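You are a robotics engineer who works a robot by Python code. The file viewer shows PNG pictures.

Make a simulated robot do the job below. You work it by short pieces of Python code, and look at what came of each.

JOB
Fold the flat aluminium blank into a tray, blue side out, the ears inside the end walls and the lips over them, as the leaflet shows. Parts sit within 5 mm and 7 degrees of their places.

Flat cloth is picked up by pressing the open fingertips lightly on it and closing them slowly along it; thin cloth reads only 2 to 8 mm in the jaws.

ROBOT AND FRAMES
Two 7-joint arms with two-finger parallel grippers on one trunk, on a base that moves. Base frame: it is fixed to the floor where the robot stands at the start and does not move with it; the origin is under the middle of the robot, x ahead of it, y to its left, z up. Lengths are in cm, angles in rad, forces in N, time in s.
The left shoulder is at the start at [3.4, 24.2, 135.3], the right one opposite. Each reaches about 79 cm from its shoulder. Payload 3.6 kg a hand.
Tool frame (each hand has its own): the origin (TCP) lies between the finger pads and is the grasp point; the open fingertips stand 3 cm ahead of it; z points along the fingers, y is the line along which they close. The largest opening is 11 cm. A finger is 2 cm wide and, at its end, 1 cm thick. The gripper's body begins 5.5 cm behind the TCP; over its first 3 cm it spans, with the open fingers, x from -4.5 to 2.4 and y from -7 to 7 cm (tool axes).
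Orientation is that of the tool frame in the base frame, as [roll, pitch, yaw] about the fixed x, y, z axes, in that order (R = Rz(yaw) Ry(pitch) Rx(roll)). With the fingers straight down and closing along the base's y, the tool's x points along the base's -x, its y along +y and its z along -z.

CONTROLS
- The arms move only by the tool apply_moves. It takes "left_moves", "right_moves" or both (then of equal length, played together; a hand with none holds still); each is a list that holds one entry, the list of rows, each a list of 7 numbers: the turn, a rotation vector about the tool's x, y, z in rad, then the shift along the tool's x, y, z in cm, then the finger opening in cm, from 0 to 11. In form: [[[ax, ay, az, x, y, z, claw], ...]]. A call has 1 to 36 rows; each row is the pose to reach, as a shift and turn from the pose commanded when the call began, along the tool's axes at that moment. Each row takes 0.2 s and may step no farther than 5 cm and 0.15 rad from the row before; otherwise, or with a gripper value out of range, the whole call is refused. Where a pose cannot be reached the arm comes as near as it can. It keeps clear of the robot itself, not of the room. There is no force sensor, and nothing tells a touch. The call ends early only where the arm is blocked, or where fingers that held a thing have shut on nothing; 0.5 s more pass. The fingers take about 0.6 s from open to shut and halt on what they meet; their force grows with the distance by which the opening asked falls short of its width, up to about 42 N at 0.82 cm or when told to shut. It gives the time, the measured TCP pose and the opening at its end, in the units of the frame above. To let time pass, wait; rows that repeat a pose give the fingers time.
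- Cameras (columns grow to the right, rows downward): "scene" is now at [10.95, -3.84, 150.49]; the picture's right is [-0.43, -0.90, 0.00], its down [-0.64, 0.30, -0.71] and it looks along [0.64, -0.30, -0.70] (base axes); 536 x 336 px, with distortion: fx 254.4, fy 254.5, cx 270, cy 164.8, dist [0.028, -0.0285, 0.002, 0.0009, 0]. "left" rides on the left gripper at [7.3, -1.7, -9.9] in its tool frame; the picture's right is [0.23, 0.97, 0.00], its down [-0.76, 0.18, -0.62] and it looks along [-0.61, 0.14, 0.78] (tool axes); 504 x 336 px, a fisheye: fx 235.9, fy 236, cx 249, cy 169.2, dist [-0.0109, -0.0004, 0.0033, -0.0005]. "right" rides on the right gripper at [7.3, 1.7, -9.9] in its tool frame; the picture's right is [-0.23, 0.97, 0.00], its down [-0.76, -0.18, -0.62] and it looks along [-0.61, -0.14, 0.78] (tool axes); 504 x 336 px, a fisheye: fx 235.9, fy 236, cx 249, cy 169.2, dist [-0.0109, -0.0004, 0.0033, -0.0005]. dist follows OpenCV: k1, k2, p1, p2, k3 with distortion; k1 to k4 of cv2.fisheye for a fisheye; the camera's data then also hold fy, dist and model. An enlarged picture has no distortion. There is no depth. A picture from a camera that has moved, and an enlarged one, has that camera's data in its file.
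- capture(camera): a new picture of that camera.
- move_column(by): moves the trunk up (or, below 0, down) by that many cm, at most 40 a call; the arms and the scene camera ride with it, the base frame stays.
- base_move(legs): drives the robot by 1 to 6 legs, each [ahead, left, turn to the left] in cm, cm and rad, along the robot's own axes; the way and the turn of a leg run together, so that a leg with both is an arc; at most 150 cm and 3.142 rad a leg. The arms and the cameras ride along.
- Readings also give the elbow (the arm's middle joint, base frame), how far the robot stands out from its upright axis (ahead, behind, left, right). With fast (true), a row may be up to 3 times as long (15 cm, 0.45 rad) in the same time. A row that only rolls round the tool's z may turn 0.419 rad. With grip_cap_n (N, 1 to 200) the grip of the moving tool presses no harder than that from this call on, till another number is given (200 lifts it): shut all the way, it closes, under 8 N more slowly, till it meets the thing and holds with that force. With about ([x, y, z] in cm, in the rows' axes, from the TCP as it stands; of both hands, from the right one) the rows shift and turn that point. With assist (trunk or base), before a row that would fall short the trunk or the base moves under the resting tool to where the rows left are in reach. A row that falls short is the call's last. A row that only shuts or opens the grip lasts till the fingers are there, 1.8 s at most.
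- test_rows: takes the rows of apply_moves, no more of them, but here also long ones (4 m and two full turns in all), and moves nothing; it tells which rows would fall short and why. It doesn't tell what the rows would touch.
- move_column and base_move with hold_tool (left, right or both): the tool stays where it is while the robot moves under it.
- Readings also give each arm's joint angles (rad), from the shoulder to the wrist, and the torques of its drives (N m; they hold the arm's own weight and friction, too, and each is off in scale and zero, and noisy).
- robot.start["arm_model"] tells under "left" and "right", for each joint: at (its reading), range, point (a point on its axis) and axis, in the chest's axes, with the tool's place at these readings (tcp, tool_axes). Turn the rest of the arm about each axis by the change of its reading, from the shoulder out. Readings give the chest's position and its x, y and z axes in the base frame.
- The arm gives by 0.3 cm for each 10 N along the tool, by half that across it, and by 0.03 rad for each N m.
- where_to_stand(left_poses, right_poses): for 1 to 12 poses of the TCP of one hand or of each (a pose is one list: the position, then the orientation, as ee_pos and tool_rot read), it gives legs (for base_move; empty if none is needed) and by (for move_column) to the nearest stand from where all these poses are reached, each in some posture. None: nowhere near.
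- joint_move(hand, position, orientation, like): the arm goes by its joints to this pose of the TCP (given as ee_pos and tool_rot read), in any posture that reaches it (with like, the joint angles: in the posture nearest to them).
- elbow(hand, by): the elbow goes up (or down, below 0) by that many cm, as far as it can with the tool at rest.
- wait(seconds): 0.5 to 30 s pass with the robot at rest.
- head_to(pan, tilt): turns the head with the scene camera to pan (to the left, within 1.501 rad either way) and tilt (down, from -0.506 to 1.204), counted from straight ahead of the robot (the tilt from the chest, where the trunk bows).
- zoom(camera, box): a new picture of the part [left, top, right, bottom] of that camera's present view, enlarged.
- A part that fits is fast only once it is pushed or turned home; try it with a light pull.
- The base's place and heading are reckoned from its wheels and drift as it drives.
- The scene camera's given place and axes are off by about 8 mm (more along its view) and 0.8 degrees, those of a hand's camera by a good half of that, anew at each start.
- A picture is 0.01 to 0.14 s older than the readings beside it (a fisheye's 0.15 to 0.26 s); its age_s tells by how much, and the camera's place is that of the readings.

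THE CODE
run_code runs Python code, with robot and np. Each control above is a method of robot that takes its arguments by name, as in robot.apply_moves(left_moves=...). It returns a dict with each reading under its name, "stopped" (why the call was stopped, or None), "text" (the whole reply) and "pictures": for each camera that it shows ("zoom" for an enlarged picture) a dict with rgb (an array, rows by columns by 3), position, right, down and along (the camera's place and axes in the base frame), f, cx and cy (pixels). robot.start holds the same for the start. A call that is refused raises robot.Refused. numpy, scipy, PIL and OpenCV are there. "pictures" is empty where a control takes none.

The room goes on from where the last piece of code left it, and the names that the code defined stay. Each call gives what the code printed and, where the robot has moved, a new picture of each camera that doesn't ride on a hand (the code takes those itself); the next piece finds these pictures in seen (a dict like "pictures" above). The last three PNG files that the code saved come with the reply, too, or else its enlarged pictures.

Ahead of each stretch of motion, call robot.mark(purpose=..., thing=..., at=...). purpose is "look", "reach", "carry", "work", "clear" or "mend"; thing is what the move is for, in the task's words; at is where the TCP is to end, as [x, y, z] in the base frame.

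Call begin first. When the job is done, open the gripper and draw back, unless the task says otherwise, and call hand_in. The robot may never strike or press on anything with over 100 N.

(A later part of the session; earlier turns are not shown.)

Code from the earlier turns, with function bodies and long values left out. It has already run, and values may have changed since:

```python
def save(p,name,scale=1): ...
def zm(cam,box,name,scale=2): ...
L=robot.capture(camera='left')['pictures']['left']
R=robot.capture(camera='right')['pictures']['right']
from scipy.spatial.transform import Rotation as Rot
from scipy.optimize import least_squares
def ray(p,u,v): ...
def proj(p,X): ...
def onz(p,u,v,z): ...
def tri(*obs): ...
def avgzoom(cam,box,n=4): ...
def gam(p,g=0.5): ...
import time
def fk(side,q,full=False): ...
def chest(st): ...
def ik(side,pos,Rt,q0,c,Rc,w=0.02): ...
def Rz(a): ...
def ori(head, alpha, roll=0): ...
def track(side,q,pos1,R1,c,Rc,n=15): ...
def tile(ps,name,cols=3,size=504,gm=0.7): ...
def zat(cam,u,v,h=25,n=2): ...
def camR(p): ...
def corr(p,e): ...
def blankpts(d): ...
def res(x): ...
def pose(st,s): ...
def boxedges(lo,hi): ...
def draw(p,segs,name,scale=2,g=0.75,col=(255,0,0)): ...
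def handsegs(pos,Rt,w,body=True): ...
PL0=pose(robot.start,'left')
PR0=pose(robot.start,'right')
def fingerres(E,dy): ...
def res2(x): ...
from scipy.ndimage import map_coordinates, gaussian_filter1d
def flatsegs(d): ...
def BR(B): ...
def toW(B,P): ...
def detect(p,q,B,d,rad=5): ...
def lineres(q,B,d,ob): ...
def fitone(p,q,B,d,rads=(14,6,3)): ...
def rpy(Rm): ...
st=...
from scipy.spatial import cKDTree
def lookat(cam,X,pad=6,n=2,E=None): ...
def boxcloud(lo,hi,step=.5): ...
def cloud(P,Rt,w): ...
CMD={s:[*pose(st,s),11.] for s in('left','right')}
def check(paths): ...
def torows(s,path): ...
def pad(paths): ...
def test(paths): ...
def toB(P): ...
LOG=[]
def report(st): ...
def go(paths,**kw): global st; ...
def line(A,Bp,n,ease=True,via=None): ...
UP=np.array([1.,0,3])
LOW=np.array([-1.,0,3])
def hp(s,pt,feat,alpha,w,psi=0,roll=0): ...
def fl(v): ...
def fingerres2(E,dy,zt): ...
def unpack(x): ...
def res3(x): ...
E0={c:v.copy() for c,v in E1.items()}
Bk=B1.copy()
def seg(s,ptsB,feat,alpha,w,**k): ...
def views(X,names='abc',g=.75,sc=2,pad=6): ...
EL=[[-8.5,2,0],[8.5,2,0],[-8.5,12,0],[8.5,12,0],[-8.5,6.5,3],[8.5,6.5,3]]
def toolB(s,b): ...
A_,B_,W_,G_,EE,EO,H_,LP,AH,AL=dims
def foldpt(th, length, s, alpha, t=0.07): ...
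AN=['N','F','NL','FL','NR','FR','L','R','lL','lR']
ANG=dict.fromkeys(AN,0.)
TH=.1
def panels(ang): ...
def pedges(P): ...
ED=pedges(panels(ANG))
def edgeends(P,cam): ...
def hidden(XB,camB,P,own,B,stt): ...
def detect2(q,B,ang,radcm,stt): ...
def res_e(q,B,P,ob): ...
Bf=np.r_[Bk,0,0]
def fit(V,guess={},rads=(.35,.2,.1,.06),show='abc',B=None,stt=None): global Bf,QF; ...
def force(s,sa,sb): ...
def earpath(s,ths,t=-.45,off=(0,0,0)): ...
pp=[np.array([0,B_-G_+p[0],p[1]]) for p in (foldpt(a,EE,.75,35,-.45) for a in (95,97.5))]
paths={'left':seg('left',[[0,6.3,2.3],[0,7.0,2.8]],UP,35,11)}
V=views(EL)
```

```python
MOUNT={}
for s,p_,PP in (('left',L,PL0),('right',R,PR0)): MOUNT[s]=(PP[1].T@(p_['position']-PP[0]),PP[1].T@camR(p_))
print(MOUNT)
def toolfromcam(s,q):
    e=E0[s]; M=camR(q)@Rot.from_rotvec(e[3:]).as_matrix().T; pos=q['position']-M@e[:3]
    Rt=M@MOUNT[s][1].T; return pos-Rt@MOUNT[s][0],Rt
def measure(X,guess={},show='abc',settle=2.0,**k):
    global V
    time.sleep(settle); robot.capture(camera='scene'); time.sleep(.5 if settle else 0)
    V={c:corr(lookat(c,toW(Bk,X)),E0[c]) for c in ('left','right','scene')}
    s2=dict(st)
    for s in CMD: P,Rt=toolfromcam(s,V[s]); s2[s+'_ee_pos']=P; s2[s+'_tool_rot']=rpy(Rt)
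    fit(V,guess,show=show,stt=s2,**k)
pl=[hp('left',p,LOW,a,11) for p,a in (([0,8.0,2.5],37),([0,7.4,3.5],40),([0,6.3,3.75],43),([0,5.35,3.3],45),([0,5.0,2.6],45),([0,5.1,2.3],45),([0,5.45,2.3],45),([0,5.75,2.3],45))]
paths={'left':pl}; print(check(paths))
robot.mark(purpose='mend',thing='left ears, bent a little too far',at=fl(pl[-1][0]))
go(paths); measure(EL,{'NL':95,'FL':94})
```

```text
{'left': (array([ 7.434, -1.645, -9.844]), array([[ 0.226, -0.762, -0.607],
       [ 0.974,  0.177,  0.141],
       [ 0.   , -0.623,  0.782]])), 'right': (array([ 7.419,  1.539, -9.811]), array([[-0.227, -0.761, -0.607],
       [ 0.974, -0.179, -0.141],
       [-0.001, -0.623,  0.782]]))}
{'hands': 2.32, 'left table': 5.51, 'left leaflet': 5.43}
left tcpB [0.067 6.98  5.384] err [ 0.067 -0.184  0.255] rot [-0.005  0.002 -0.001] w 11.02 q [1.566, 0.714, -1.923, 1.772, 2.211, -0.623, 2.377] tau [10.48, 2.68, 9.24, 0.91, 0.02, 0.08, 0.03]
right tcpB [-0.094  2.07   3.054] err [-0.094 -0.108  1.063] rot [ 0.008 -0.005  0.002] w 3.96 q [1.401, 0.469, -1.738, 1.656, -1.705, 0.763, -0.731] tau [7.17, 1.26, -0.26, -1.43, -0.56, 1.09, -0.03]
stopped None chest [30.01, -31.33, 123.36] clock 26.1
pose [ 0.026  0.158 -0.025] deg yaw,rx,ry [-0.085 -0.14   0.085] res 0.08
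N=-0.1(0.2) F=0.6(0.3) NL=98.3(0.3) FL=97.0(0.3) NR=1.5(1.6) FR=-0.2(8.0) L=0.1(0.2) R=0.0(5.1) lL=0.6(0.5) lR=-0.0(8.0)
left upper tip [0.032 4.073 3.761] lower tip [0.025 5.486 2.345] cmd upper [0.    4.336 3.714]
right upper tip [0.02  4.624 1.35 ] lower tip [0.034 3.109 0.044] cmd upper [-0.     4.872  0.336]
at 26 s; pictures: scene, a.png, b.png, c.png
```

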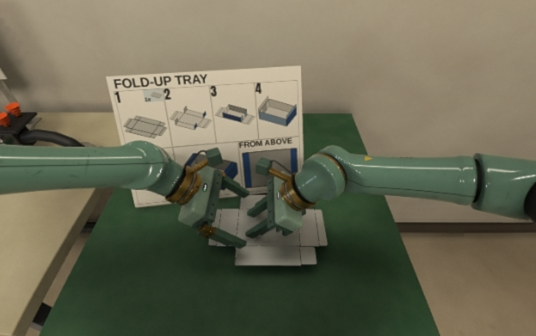

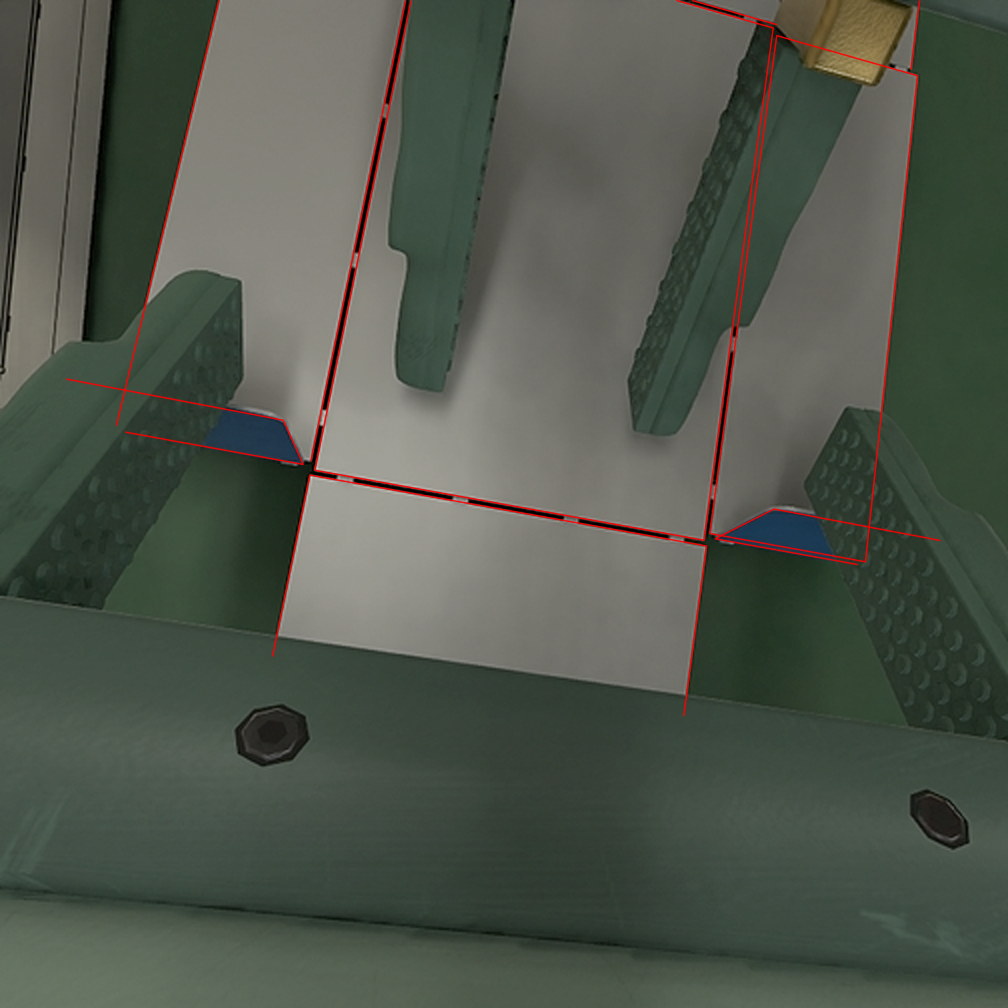

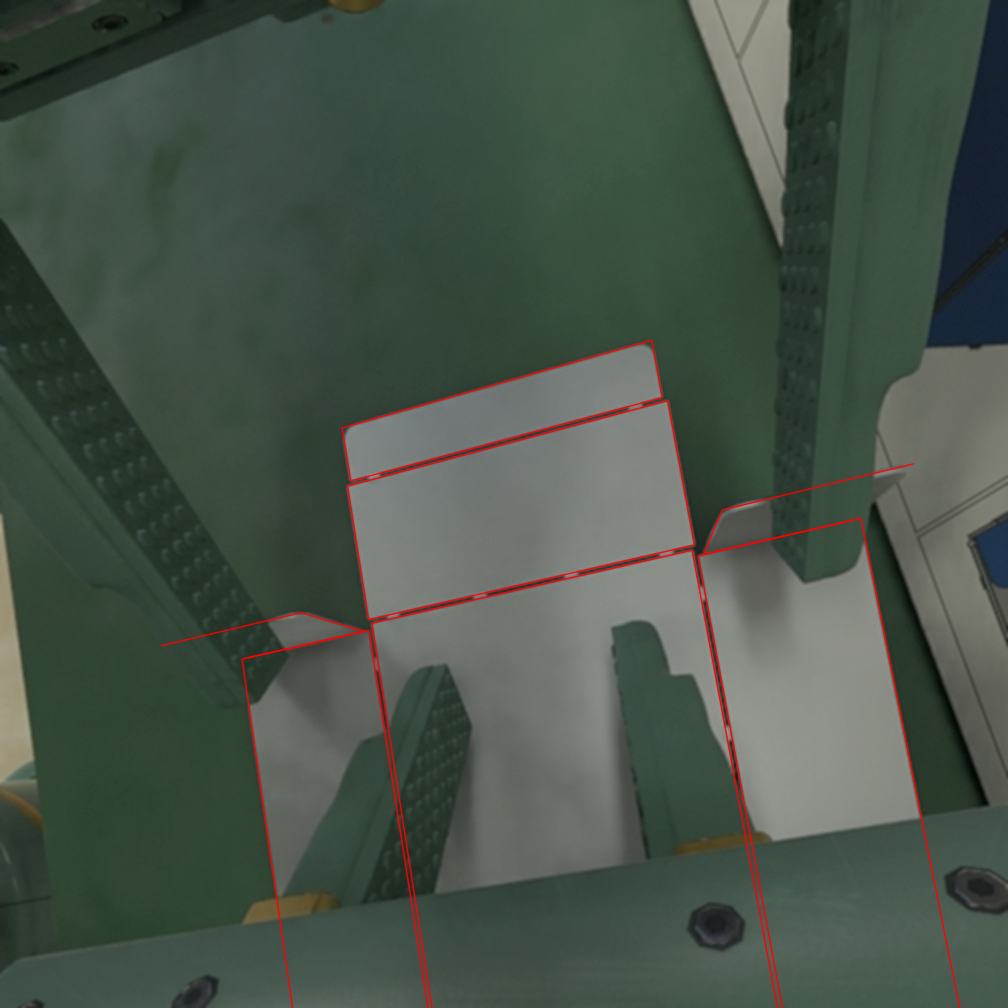

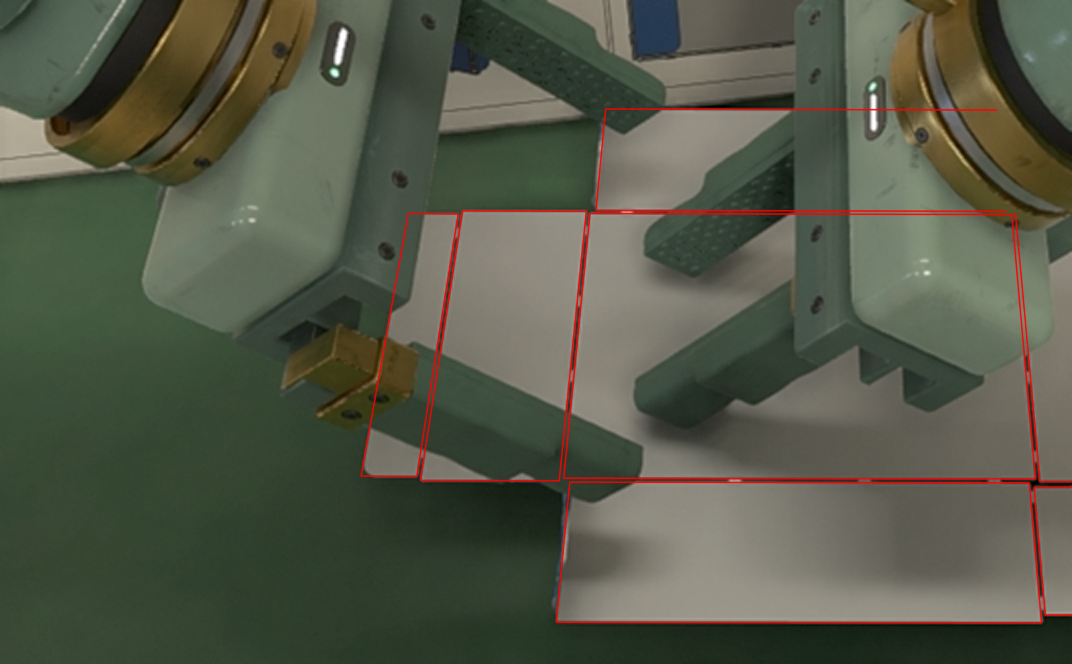

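```python
pl=seg('left',[[0,6.02,2.3],[0,6.27,2.3]],LOW,45,11)
robot.mark(purpose='mend',thing='left ears, bent a little too far',at=fl(pl[-1][0]))
go({'left':pl}); measure(EL,{'NL':94,'FL':93},show='ab'); print(force('left',LOG[-3][0],st))
measure(EL,show='')
```

```text
left tcpB [-0.01   7.391  5.424] err [-0.01  -0.293  0.295] rot [-0.011  0.     0.002] w 11.02 q [1.559, 0.73, -1.913, 1.775, 2.222, -0.628, 2.361] tau [9.46, 5.89, 6.85, -0.72, -0.3, -0.77, -0.03]
right tcpB [-0.115  2.253  2.974] err [-0.115  0.075  0.983] rot [ 0.011 -0.007  0.003] w 3.96 q [1.398, 0.468, -1.737, 1.655, -1.703, 0.759, -0.735] tau [7.61, 3.34, -0.48, -1.48, -0.48, 1.44, -0.07]
stopped None chest [29.99, -31.34, 123.36] clock 26.7
pose [-0.016  0.224 -0.054] deg yaw,rx,ry [-0.069 -0.222  0.086] res 0.05
N=-0.1(0.2) F=0.7(0.3) NL=98.1(0.3) FL=95.9(0.4) NR=0.6(1.3) FR=-0.2(8.0) L=0.1(0.2) R=0.4(3.5) lL=0.4(0.5) lR=-0.0(8.0)
left upper tip [-0.002  4.276  3.943] lower tip [-0.006  5.682  2.52 ] cmd upper [-0.     4.856  3.714]
right upper tip [0.019 4.622 1.36 ] lower tip [0.034 3.111 0.05 ] cmd upper [-0.     4.872  0.336]
[ 0.239  8.922 -4.195]
pose [-0.017  0.223 -0.06 ] deg yaw,rx,ry [-0.064 -0.211  0.083] res 0.05
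N=-0.1(0.2) F=0.7(0.3) NL=98.1(0.3) FL=95.9(0.4) NR=0.5(1.3) FR=-0.2(8.0) L=0.1(0.2) R=0.3(3.5) lL=0.5(0.5) lR=-0.0(8.0)
left upper tip [-0.001  4.276  3.941] lower tip [-0.006  5.682  2.518] cmd upper [-0.     4.856  3.714]
right upper tip [0.019 4.622 1.36 ] lower tip [0.035 3.11  0.05 ] cmd upper [-0.     4.872  0.336]
at 27 s; pictures: scene, a.png, b.png
```

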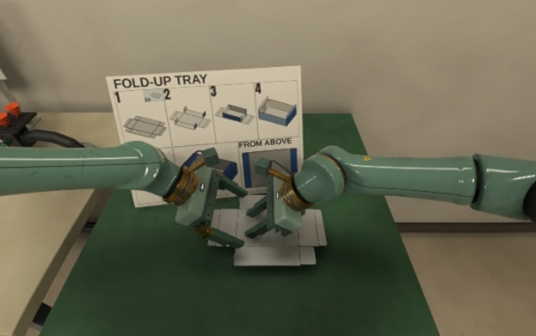

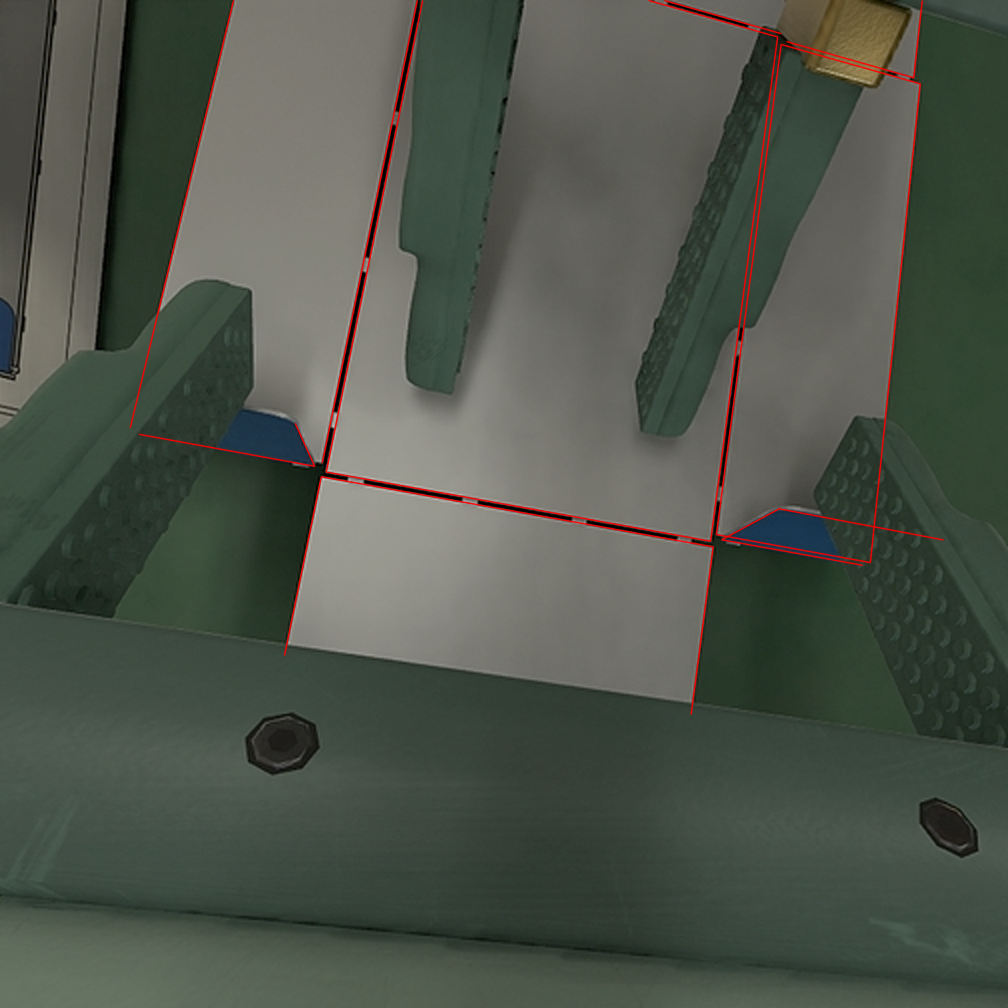

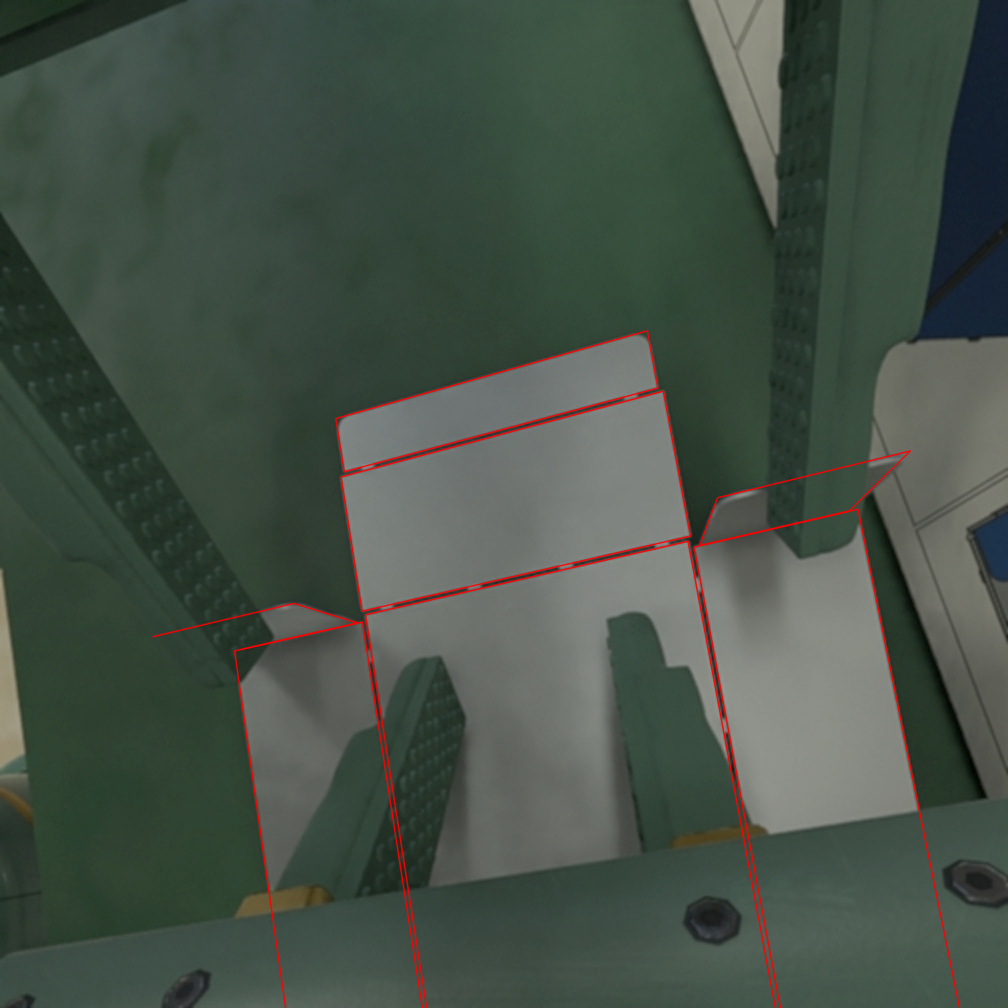

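```python
pl=seg('left',[[0,6.4,2.2],[0,6.52,2.13]],LOW,45,11,psi=-.7)
robot.mark(purpose='mend',thing='left ears, bent a little too far',at=fl(pl[-1][0]))
go({'left':pl}); measure(EL,{'NL':93,'FL':92},show='ab'); print(force('left',LOG[-4][0],st))
```

```text
left tcpB [0.026 7.538 5.364] err [ 0.009 -0.396  0.405] rot [-0.014 -0.     0.006] w 11.02 q [1.548, 0.735, -1.902, 1.77, 2.238, -0.642, 2.34] tau [8.67, 6.4, 5.33, -1.21, -0.58, -1.24, -0.05]
right tcpB [-0.131  2.295  2.994] err [-0.131  0.117  1.003] rot [ 0.013 -0.006  0.003] w 3.96 q [1.398, 0.468, -1.735, 1.655, -1.703, 0.757, -0.735] tau [7.77, 3.69, -1.37, -1.64, -0.6, 1.59, -0.01]
stopped None chest [29.97, -31.35, 123.37] clock 27.4
pose [-0.023  0.278 -0.049] deg yaw,rx,ry [-0.111 -0.674  0.102] res 0.05
N=-0.4(0.2) F=0.6(0.2) NL=94.7(0.3) FL=95.0(0.3) NR=-0.1(1.1) FR=-0.2(8.0) L=0.5(0.2) R=-1.7(3.5) lL=0.4(0.5) lR=-0.0(8.0)
left upper tip [-0.031  4.468  3.97 ] lower tip [-0.022  5.868  2.542] cmd upper [-0.017  5.106  3.544]
right upper tip [0.018 4.601 1.36 ] lower tip [0.035 3.102 0.036] cmd upper [-0.     4.872  0.336]
[-0.293 10.722 -6.672]
at 27 s; pictures: scene, a.png, b.png
```

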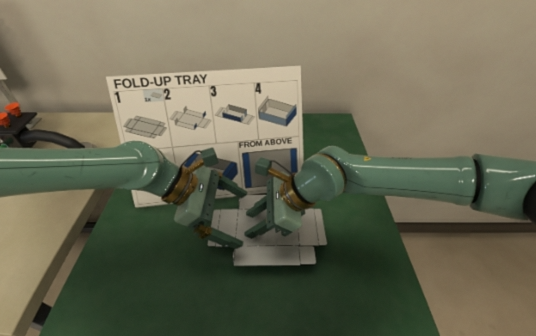

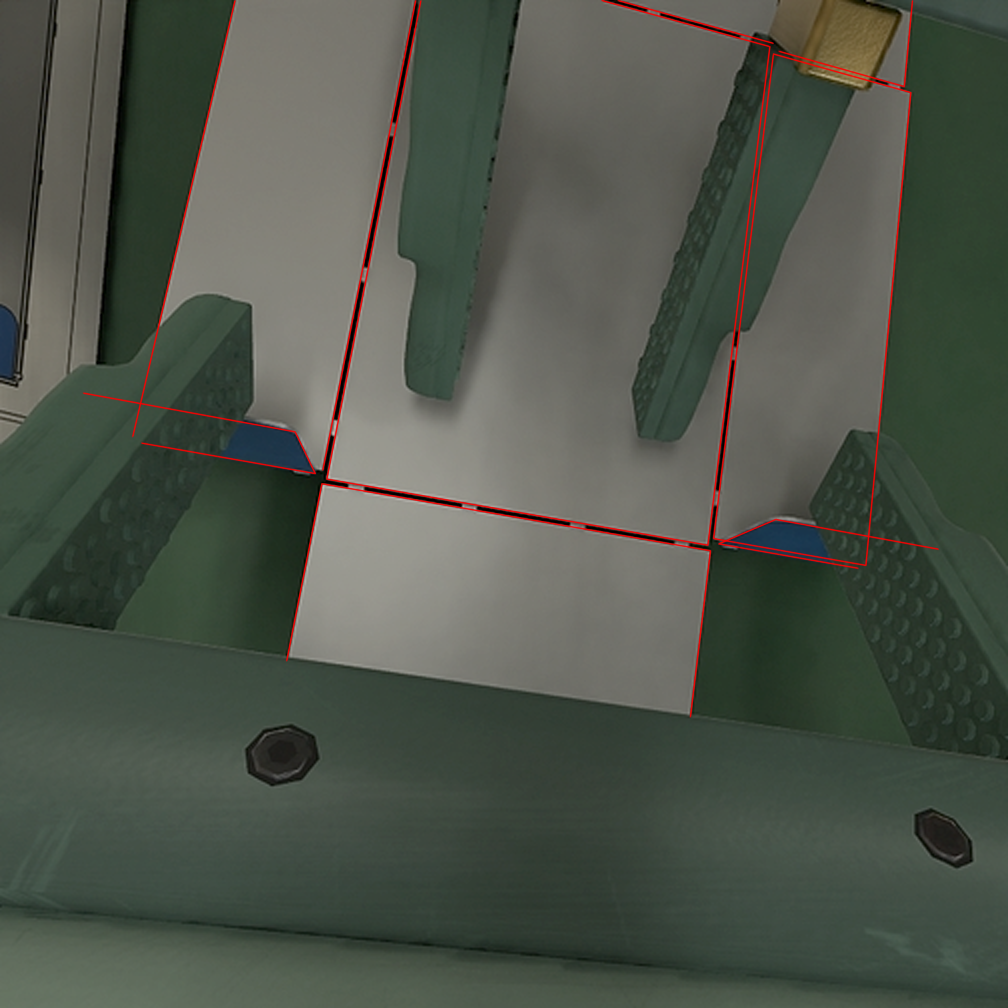

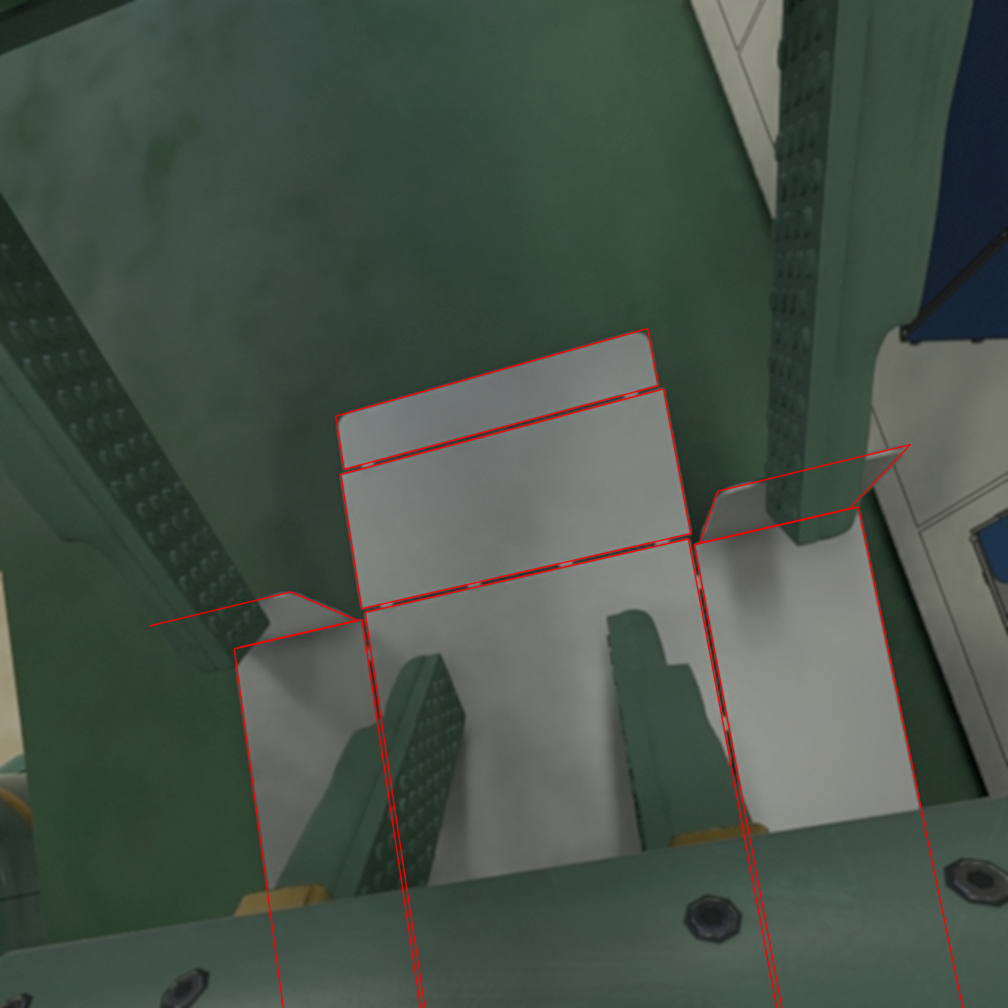

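```python
pl=seg('left',[[0,6.74,2.12]],LOW,45,11,psi=-.6)
robot.mark(purpose='mend',thing='left ears, bent a little too far',at=fl(pl[-1][0]))
go({'left':pl}); measure(EL,{'NL':91.5,'FL':91.5},show='ab'); print(force('left',LOG[-5][0],st))
```

```text
left tcpB [-0.067  7.89   5.354] err [-0.082 -0.264  0.405] rot [-0.014  0.001  0.004] w 11.02 q [1.545, 0.742, -1.899, 1.768, 2.244, -0.649, 2.33] tau [9.15, 6.78, 5.94, -1.8, -0.65, -0.9, -0.04]
right tcpB [-0.189  2.311  3.044] err [-0.189  0.134  1.053] rot [ 0.015 -0.008  0.001] w 3.96 q [1.398, 0.468, -1.735, 1.655, -1.702, 0.757, -0.735] tau [7.19, 3.9, -1.76, -1.74, -0.7, 1.67, -0.01]
stopped None chest [30.16, -31.38, 123.31] clock 27.9
pose [-0.017  0.421  0.188] deg yaw,rx,ry [-0.138 -2.953  0.16 ] res 0.07
N=-0.4(0.2) F=0.6(0.2) NL=93.0(0.3) FL=93.6(0.3) NR=1.0(1.3) FR=-0.2(8.0) L=0.3(0.2) R=-1.4(3.5) lL=0.6(0.5) lR=-0.0(8.0)
left upper tip [-0.038  4.492  3.899] lower tip [-0.028  5.948  2.527] cmd upper [-0.015  5.326  3.534]
right upper tip [0.02  4.563 1.396] lower tip [0.036 3.108 0.024] cmd upper [-0.     4.872  0.336]
[ 1.454 10.302 -6.341]
at 28 s; pictures: scene, a.png, b.png
```

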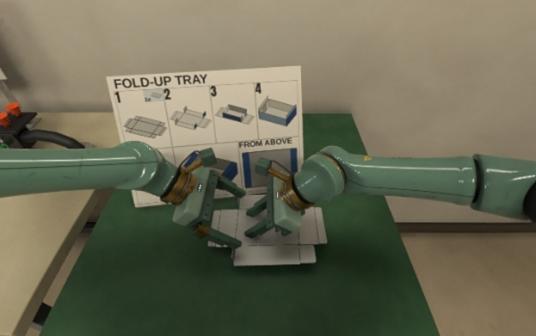

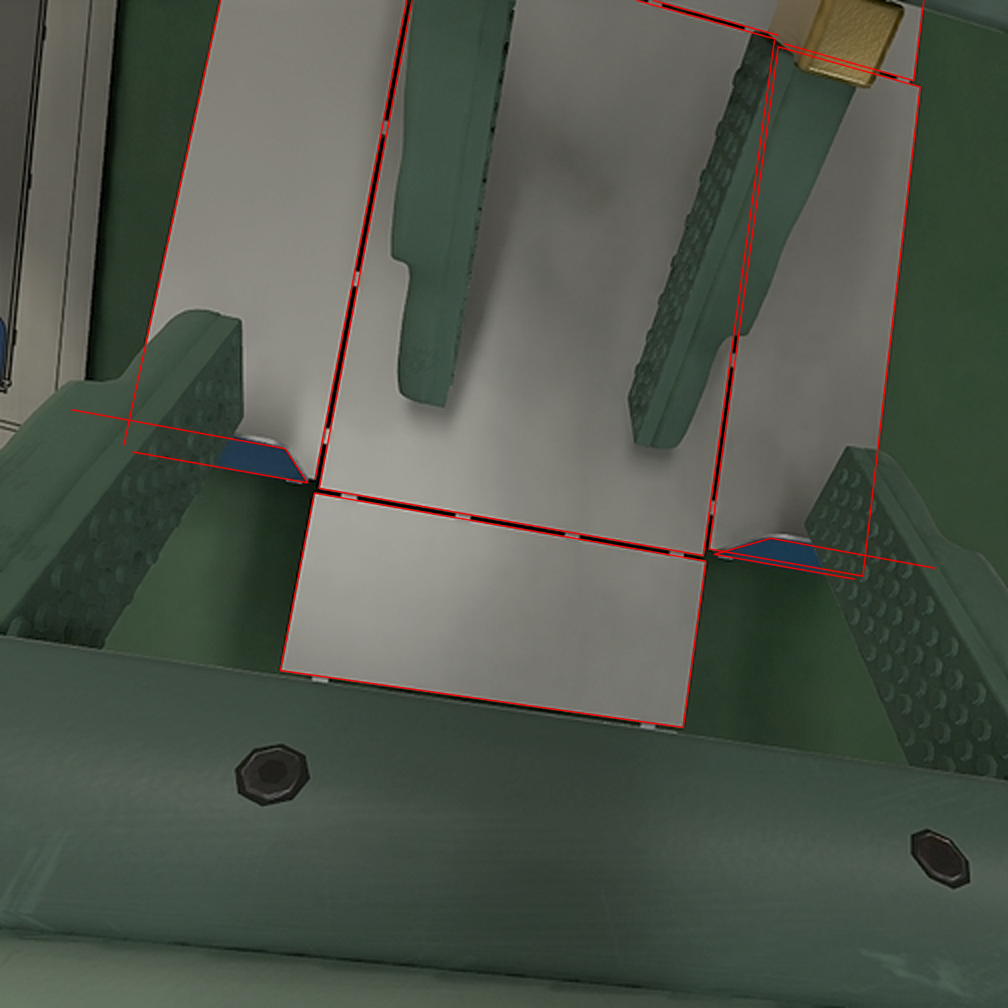

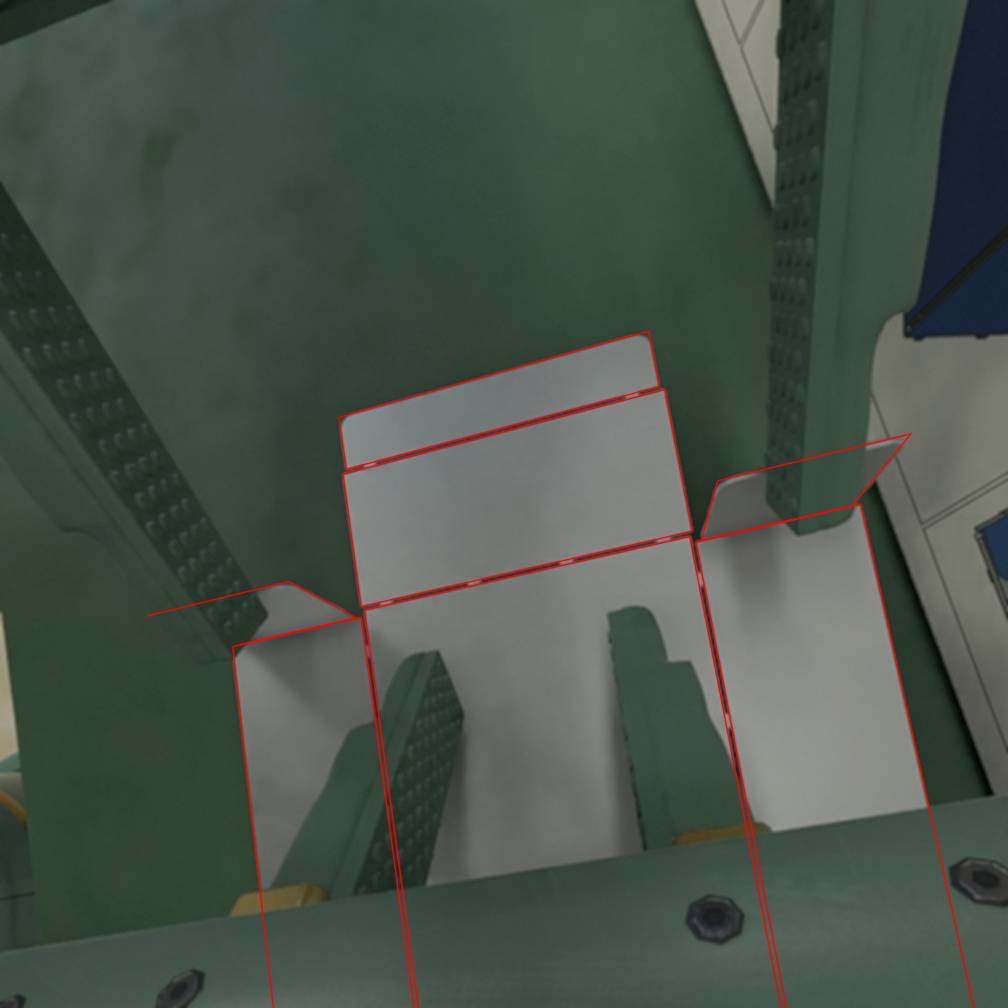

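```python
pl=seg('left',[[0,6.3,2.3],[0,5.85,2.65],[0,5.6,3.6]],LOW,45,11)
robot.mark(purpose='clear',thing='left ears',at=fl(pl[-1][0]))
go({'left':pl}); measure(EL,{'NL':93,'FL':93.5},show='ab',B=np.r_[toW(Bk,[0,.2,0]),Bk[3],0,0])
```

```text
left tcpB [0.056 7.062 6.484] err [0.056 0.048 0.055] rot [-0.002 -0.     0.003] w 11.02 q [1.595, 0.721, -1.922, 1.792, 2.211, -0.637, 2.41] tau [11.14, -0.2, 11.08, 0.79, 0.31, 0.57, 0.01]
right tcpB [-0.078  2.319  2.934] err [-0.078  0.142  0.943] rot [ 0.012 -0.005  0.003] w 3.96 q [1.398, 0.468, -1.737, 1.656, -1.705, 0.759, -0.731] tau [7.87, 3.03, -0.71, -1.83, -0.75, 1.35, -0.1]
stopped None chest [30.03, -31.31, 123.3] clock 29.4
pose [ 0.03   0.258 -0.001] deg yaw,rx,ry [-0.155 -0.317  0.049] res 0.23
N=-0.2(0.2) F=0.6(0.3) NL=90.9(0.2) FL=91.1(0.3) NR=1.8(2.2) FR=-0.2(8.0) L=0.2(0.2) R=-0.3(3.5) lL=0.6(0.5) lR=-0.0(8.0)
left upper tip [-0.009  4.018  5.075] lower tip [-0.011  5.428  3.656] cmd upper [0.    4.186 5.014]
right upper tip [0.015 4.616 1.356] lower tip [0.031 3.107 0.044] cmd upper [-0.     4.872  0.336]
at 29 s; pictures: scene, a.png, b.png
```

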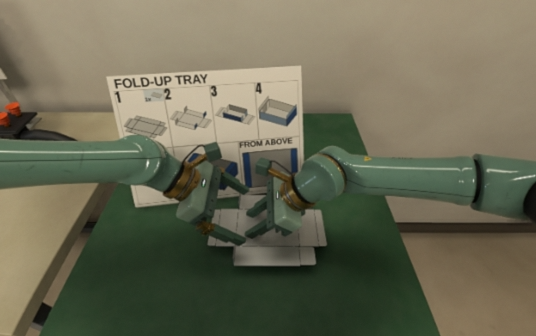

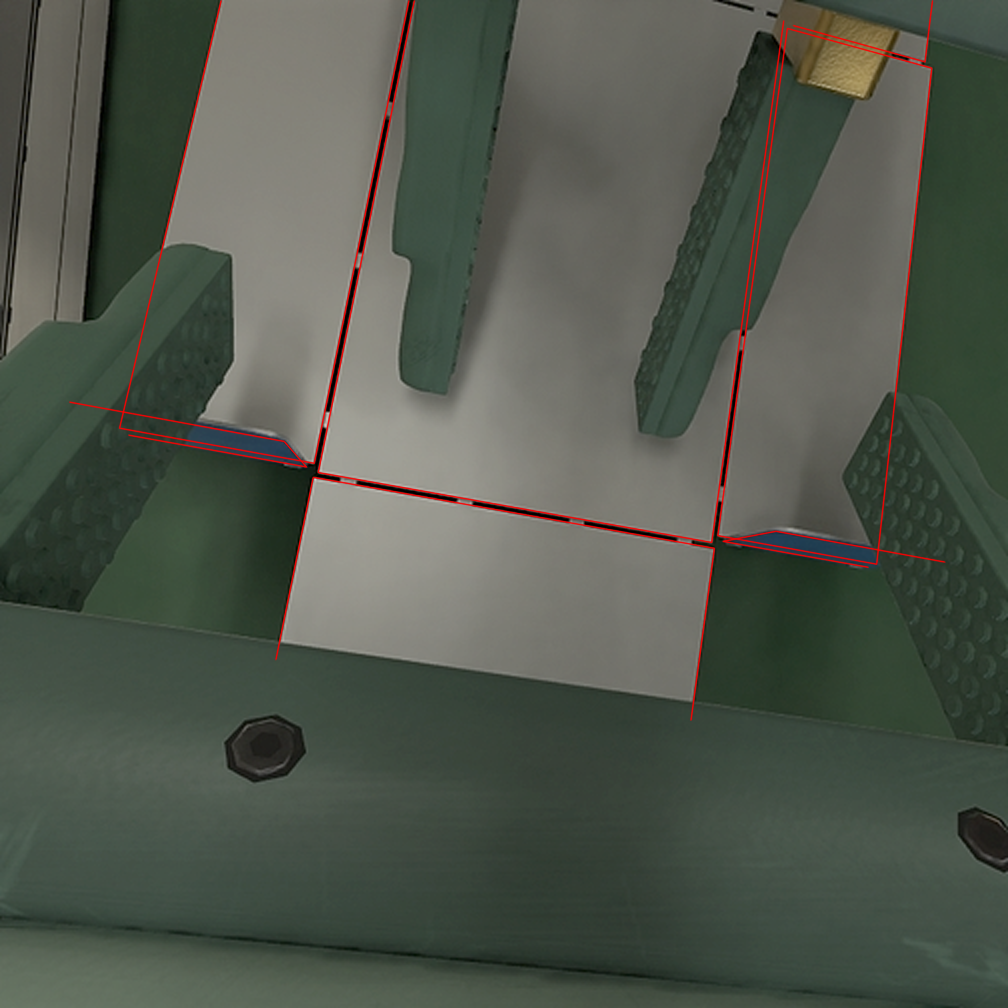

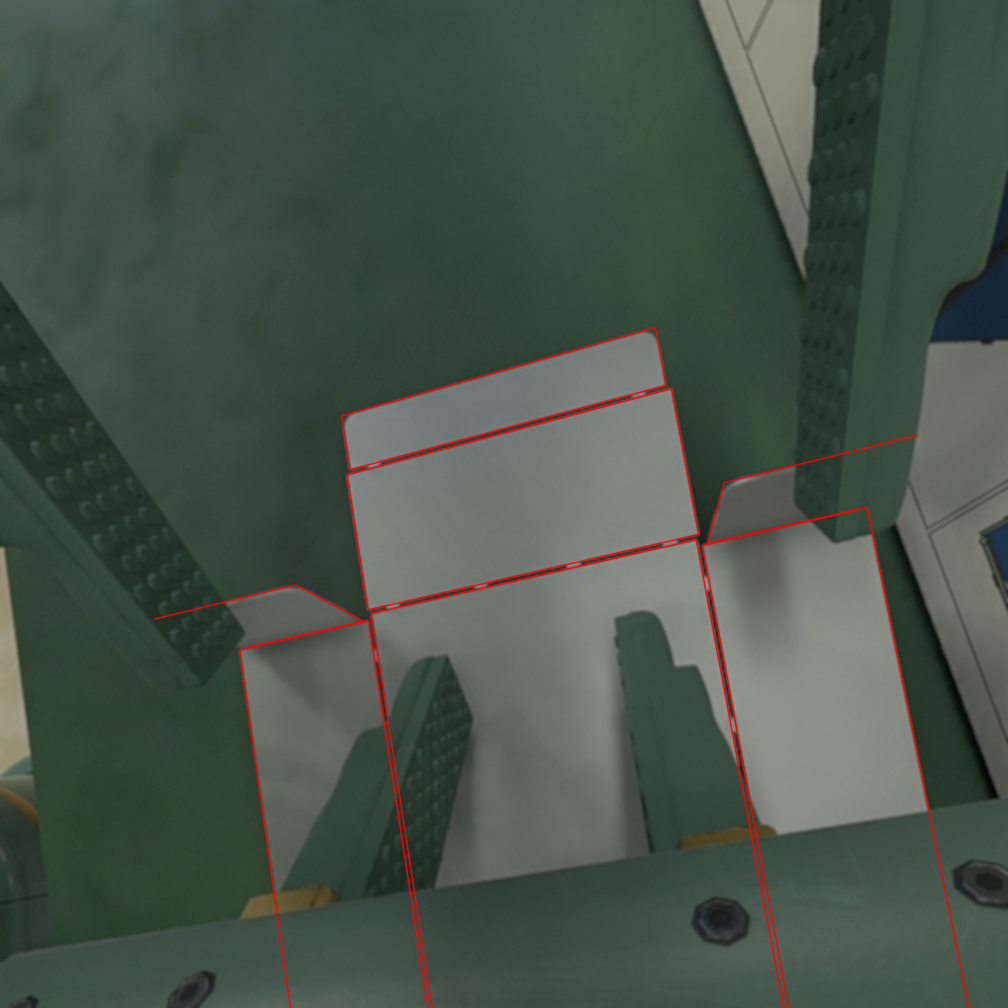

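```python
from scipy.interpolate import PchipInterpolator
def spline(s,keys,n=None):
    # keys: list of (row, pose); starts from the commanded pose at row 0
    K=[(0,CMD[s])]+keys; t=[k[0] for k in K]; R0=CMD[s][1]
    Y=np.array([np.r_[k[1][0]+3*k[1][1][:,2],Rot.from_matrix(R0.T@k[1][1]).as_rotvec(),k[1][2]] for k in K]); f=PchipInterpolator(t,Y); out=[]
    for i in range(1,t[-1]+1):
        y=f(i); Rt=R0@Rot.from_rotvec(y[3:6]).as_matrix(); out.append([y[:3]-3*Rt[:,2],Rt,float(np.clip(y[6],0,11))])
    return out
def blankcloud(ang,skip=()):
    X=[]
    for k,(o,u,v,n,ur,vr) in panels(ang).items():
        if k in skip: continue
        X+=[o+a*u+b*v for a in np.linspace(*ur,int((ur[1]-ur[0])/.2)+2) for b in np.linspace(*vr,int((vr[1]-vr[0])/.2)+2)]
    return toW(Bf[:4],X)
def clearance(paths,ang=None,skip=()):
    T=cKDTree(blankcloud(ang or ANG,skip))
    for s,v in paths.items(): print(s,'to blank',np.array([T.query(cloud(*p))[0].min() for p in v]).round(1))
paths={'right':spline('right',[(2,hp('right',[0,3.3,.3],LOW,50,4)),(4,hp('right',[0,1.0,1.6],LOW,48,5.5)),(8,hp('right',[0,-9.5,1.8],LOW,38,11)),(10,hp('right',[0,-11.9,.9],LOW,35,11))]),
'left':spline('left',[(2,hp('left',[0,5.4,3.9],LOW,45,10)),(4,hp('left',[0,4.2,3.9],LOW,46,8)),(8,hp('left',[0,-1.3,2.4],LOW,52,4)),(10,hp('left',[0,-2.5,1.1],LOW,53,4))])}
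test(paths); clearance(paths)
```

```text
{'hands': 1.71, 'right table': 2.87, 'right leaflet': 8.14, 'left table': 4.31, 'left leaflet': 7.1}
every row is in reach
right to blank [0.1 0.4 1.1 1.7 1.8 1.8 1.8 1.8 1.9 1.5]
left to blank [1.4 1.5 1.9 2.4 3.2 3.4 3.  2.5 1.9 1.2]
at 29 s; pictures: scene
```

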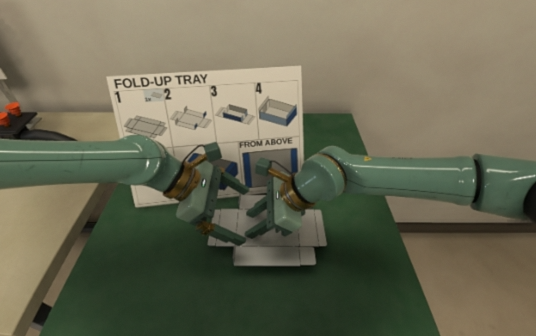

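```python
paths={'right':spline('right',[(2,hp('right',[0,3.3,.4],LOW,50,4)),(4,hp('right',[0,0.6,1.6],LOW,48,4.6)),(8,hp('right',[0,-9.5,1.8],LOW,38,11)),(10,hp('right',[0,-11.9,.9],LOW,35,11))]),
'left':spline('left',[(2,hp('left',[0,5.5,3.8],LOW,45,11)),(4,hp('left',[0,4.4,3.8],LOW,46,9)),(8,hp('left',[0,-1.3,2.4],LOW,52,4)),(10,hp('left',[0,-2.5,1.1],LOW,53,4))])}
print(check(paths))
robot.mark(purpose='reach',thing='right ears and floor of the blank',at=fl(paths['right'][-1][0]))
ER=np.array(EL)*[1,-1,1]
ANG.update(NR=0,FR=0,R=0,lR=0)
go(paths); measure(ER)
```

```text
{'hands': 2.31, 'right table': 2.95, 'right leaflet': 8.17, 'left table': 4.31, 'left leaflet': 6.96}
left tcpB [ 0.137 -1.414  4.134] err [0.137 0.079 0.036] rot [-0.007  0.007 -0.002] w 4.02 q [1.682, 0.382, -2.061, 1.669, 2.039, -0.557, 2.73] tau [12.71, 0.65, 10.58, 0.47, 0.07, 0.78, 0.11]
right tcpB [ -0.055 -13.874   3.444] err [-0.055 -0.09   0.004] rot [-0.001 -0.002 -0.005] w 10.96 q [1.14, 0.929, -1.47, 1.688, -1.19, 0.883, -1.566] tau [13.54, 4.31, 7.7, 0.71, 0.53, 0.02, 0.06]
stopped None chest [30.32, -31.35, 123.29] clock 32.0
pose [-0.049  0.143 -0.006] deg yaw,rx,ry [-0.121 -0.075  0.02 ] res 0.07
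N=-0.2(0.1) F=0.1(0.2) NL=89.6(0.2) FL=88.5(3.4) NR=-0.2(0.3) FR=-0.6(0.3) L=0.0(0.1) R=-0.0(0.1) lL=0.2(0.4) lR=-0.9(0.4)
left upper tip [ 0.246 -4.102  2.274] lower tip [ 0.233 -2.511  1.061] cmd upper [ 0.    -4.097  2.304]
right upper tip [  0.1   -11.175   2.483] lower tip [  0.104 -12.323   0.845] cmd upper [  0.    -10.753   2.538]
at 32 s; pictures: scene, a.png, b.png, c.png
```

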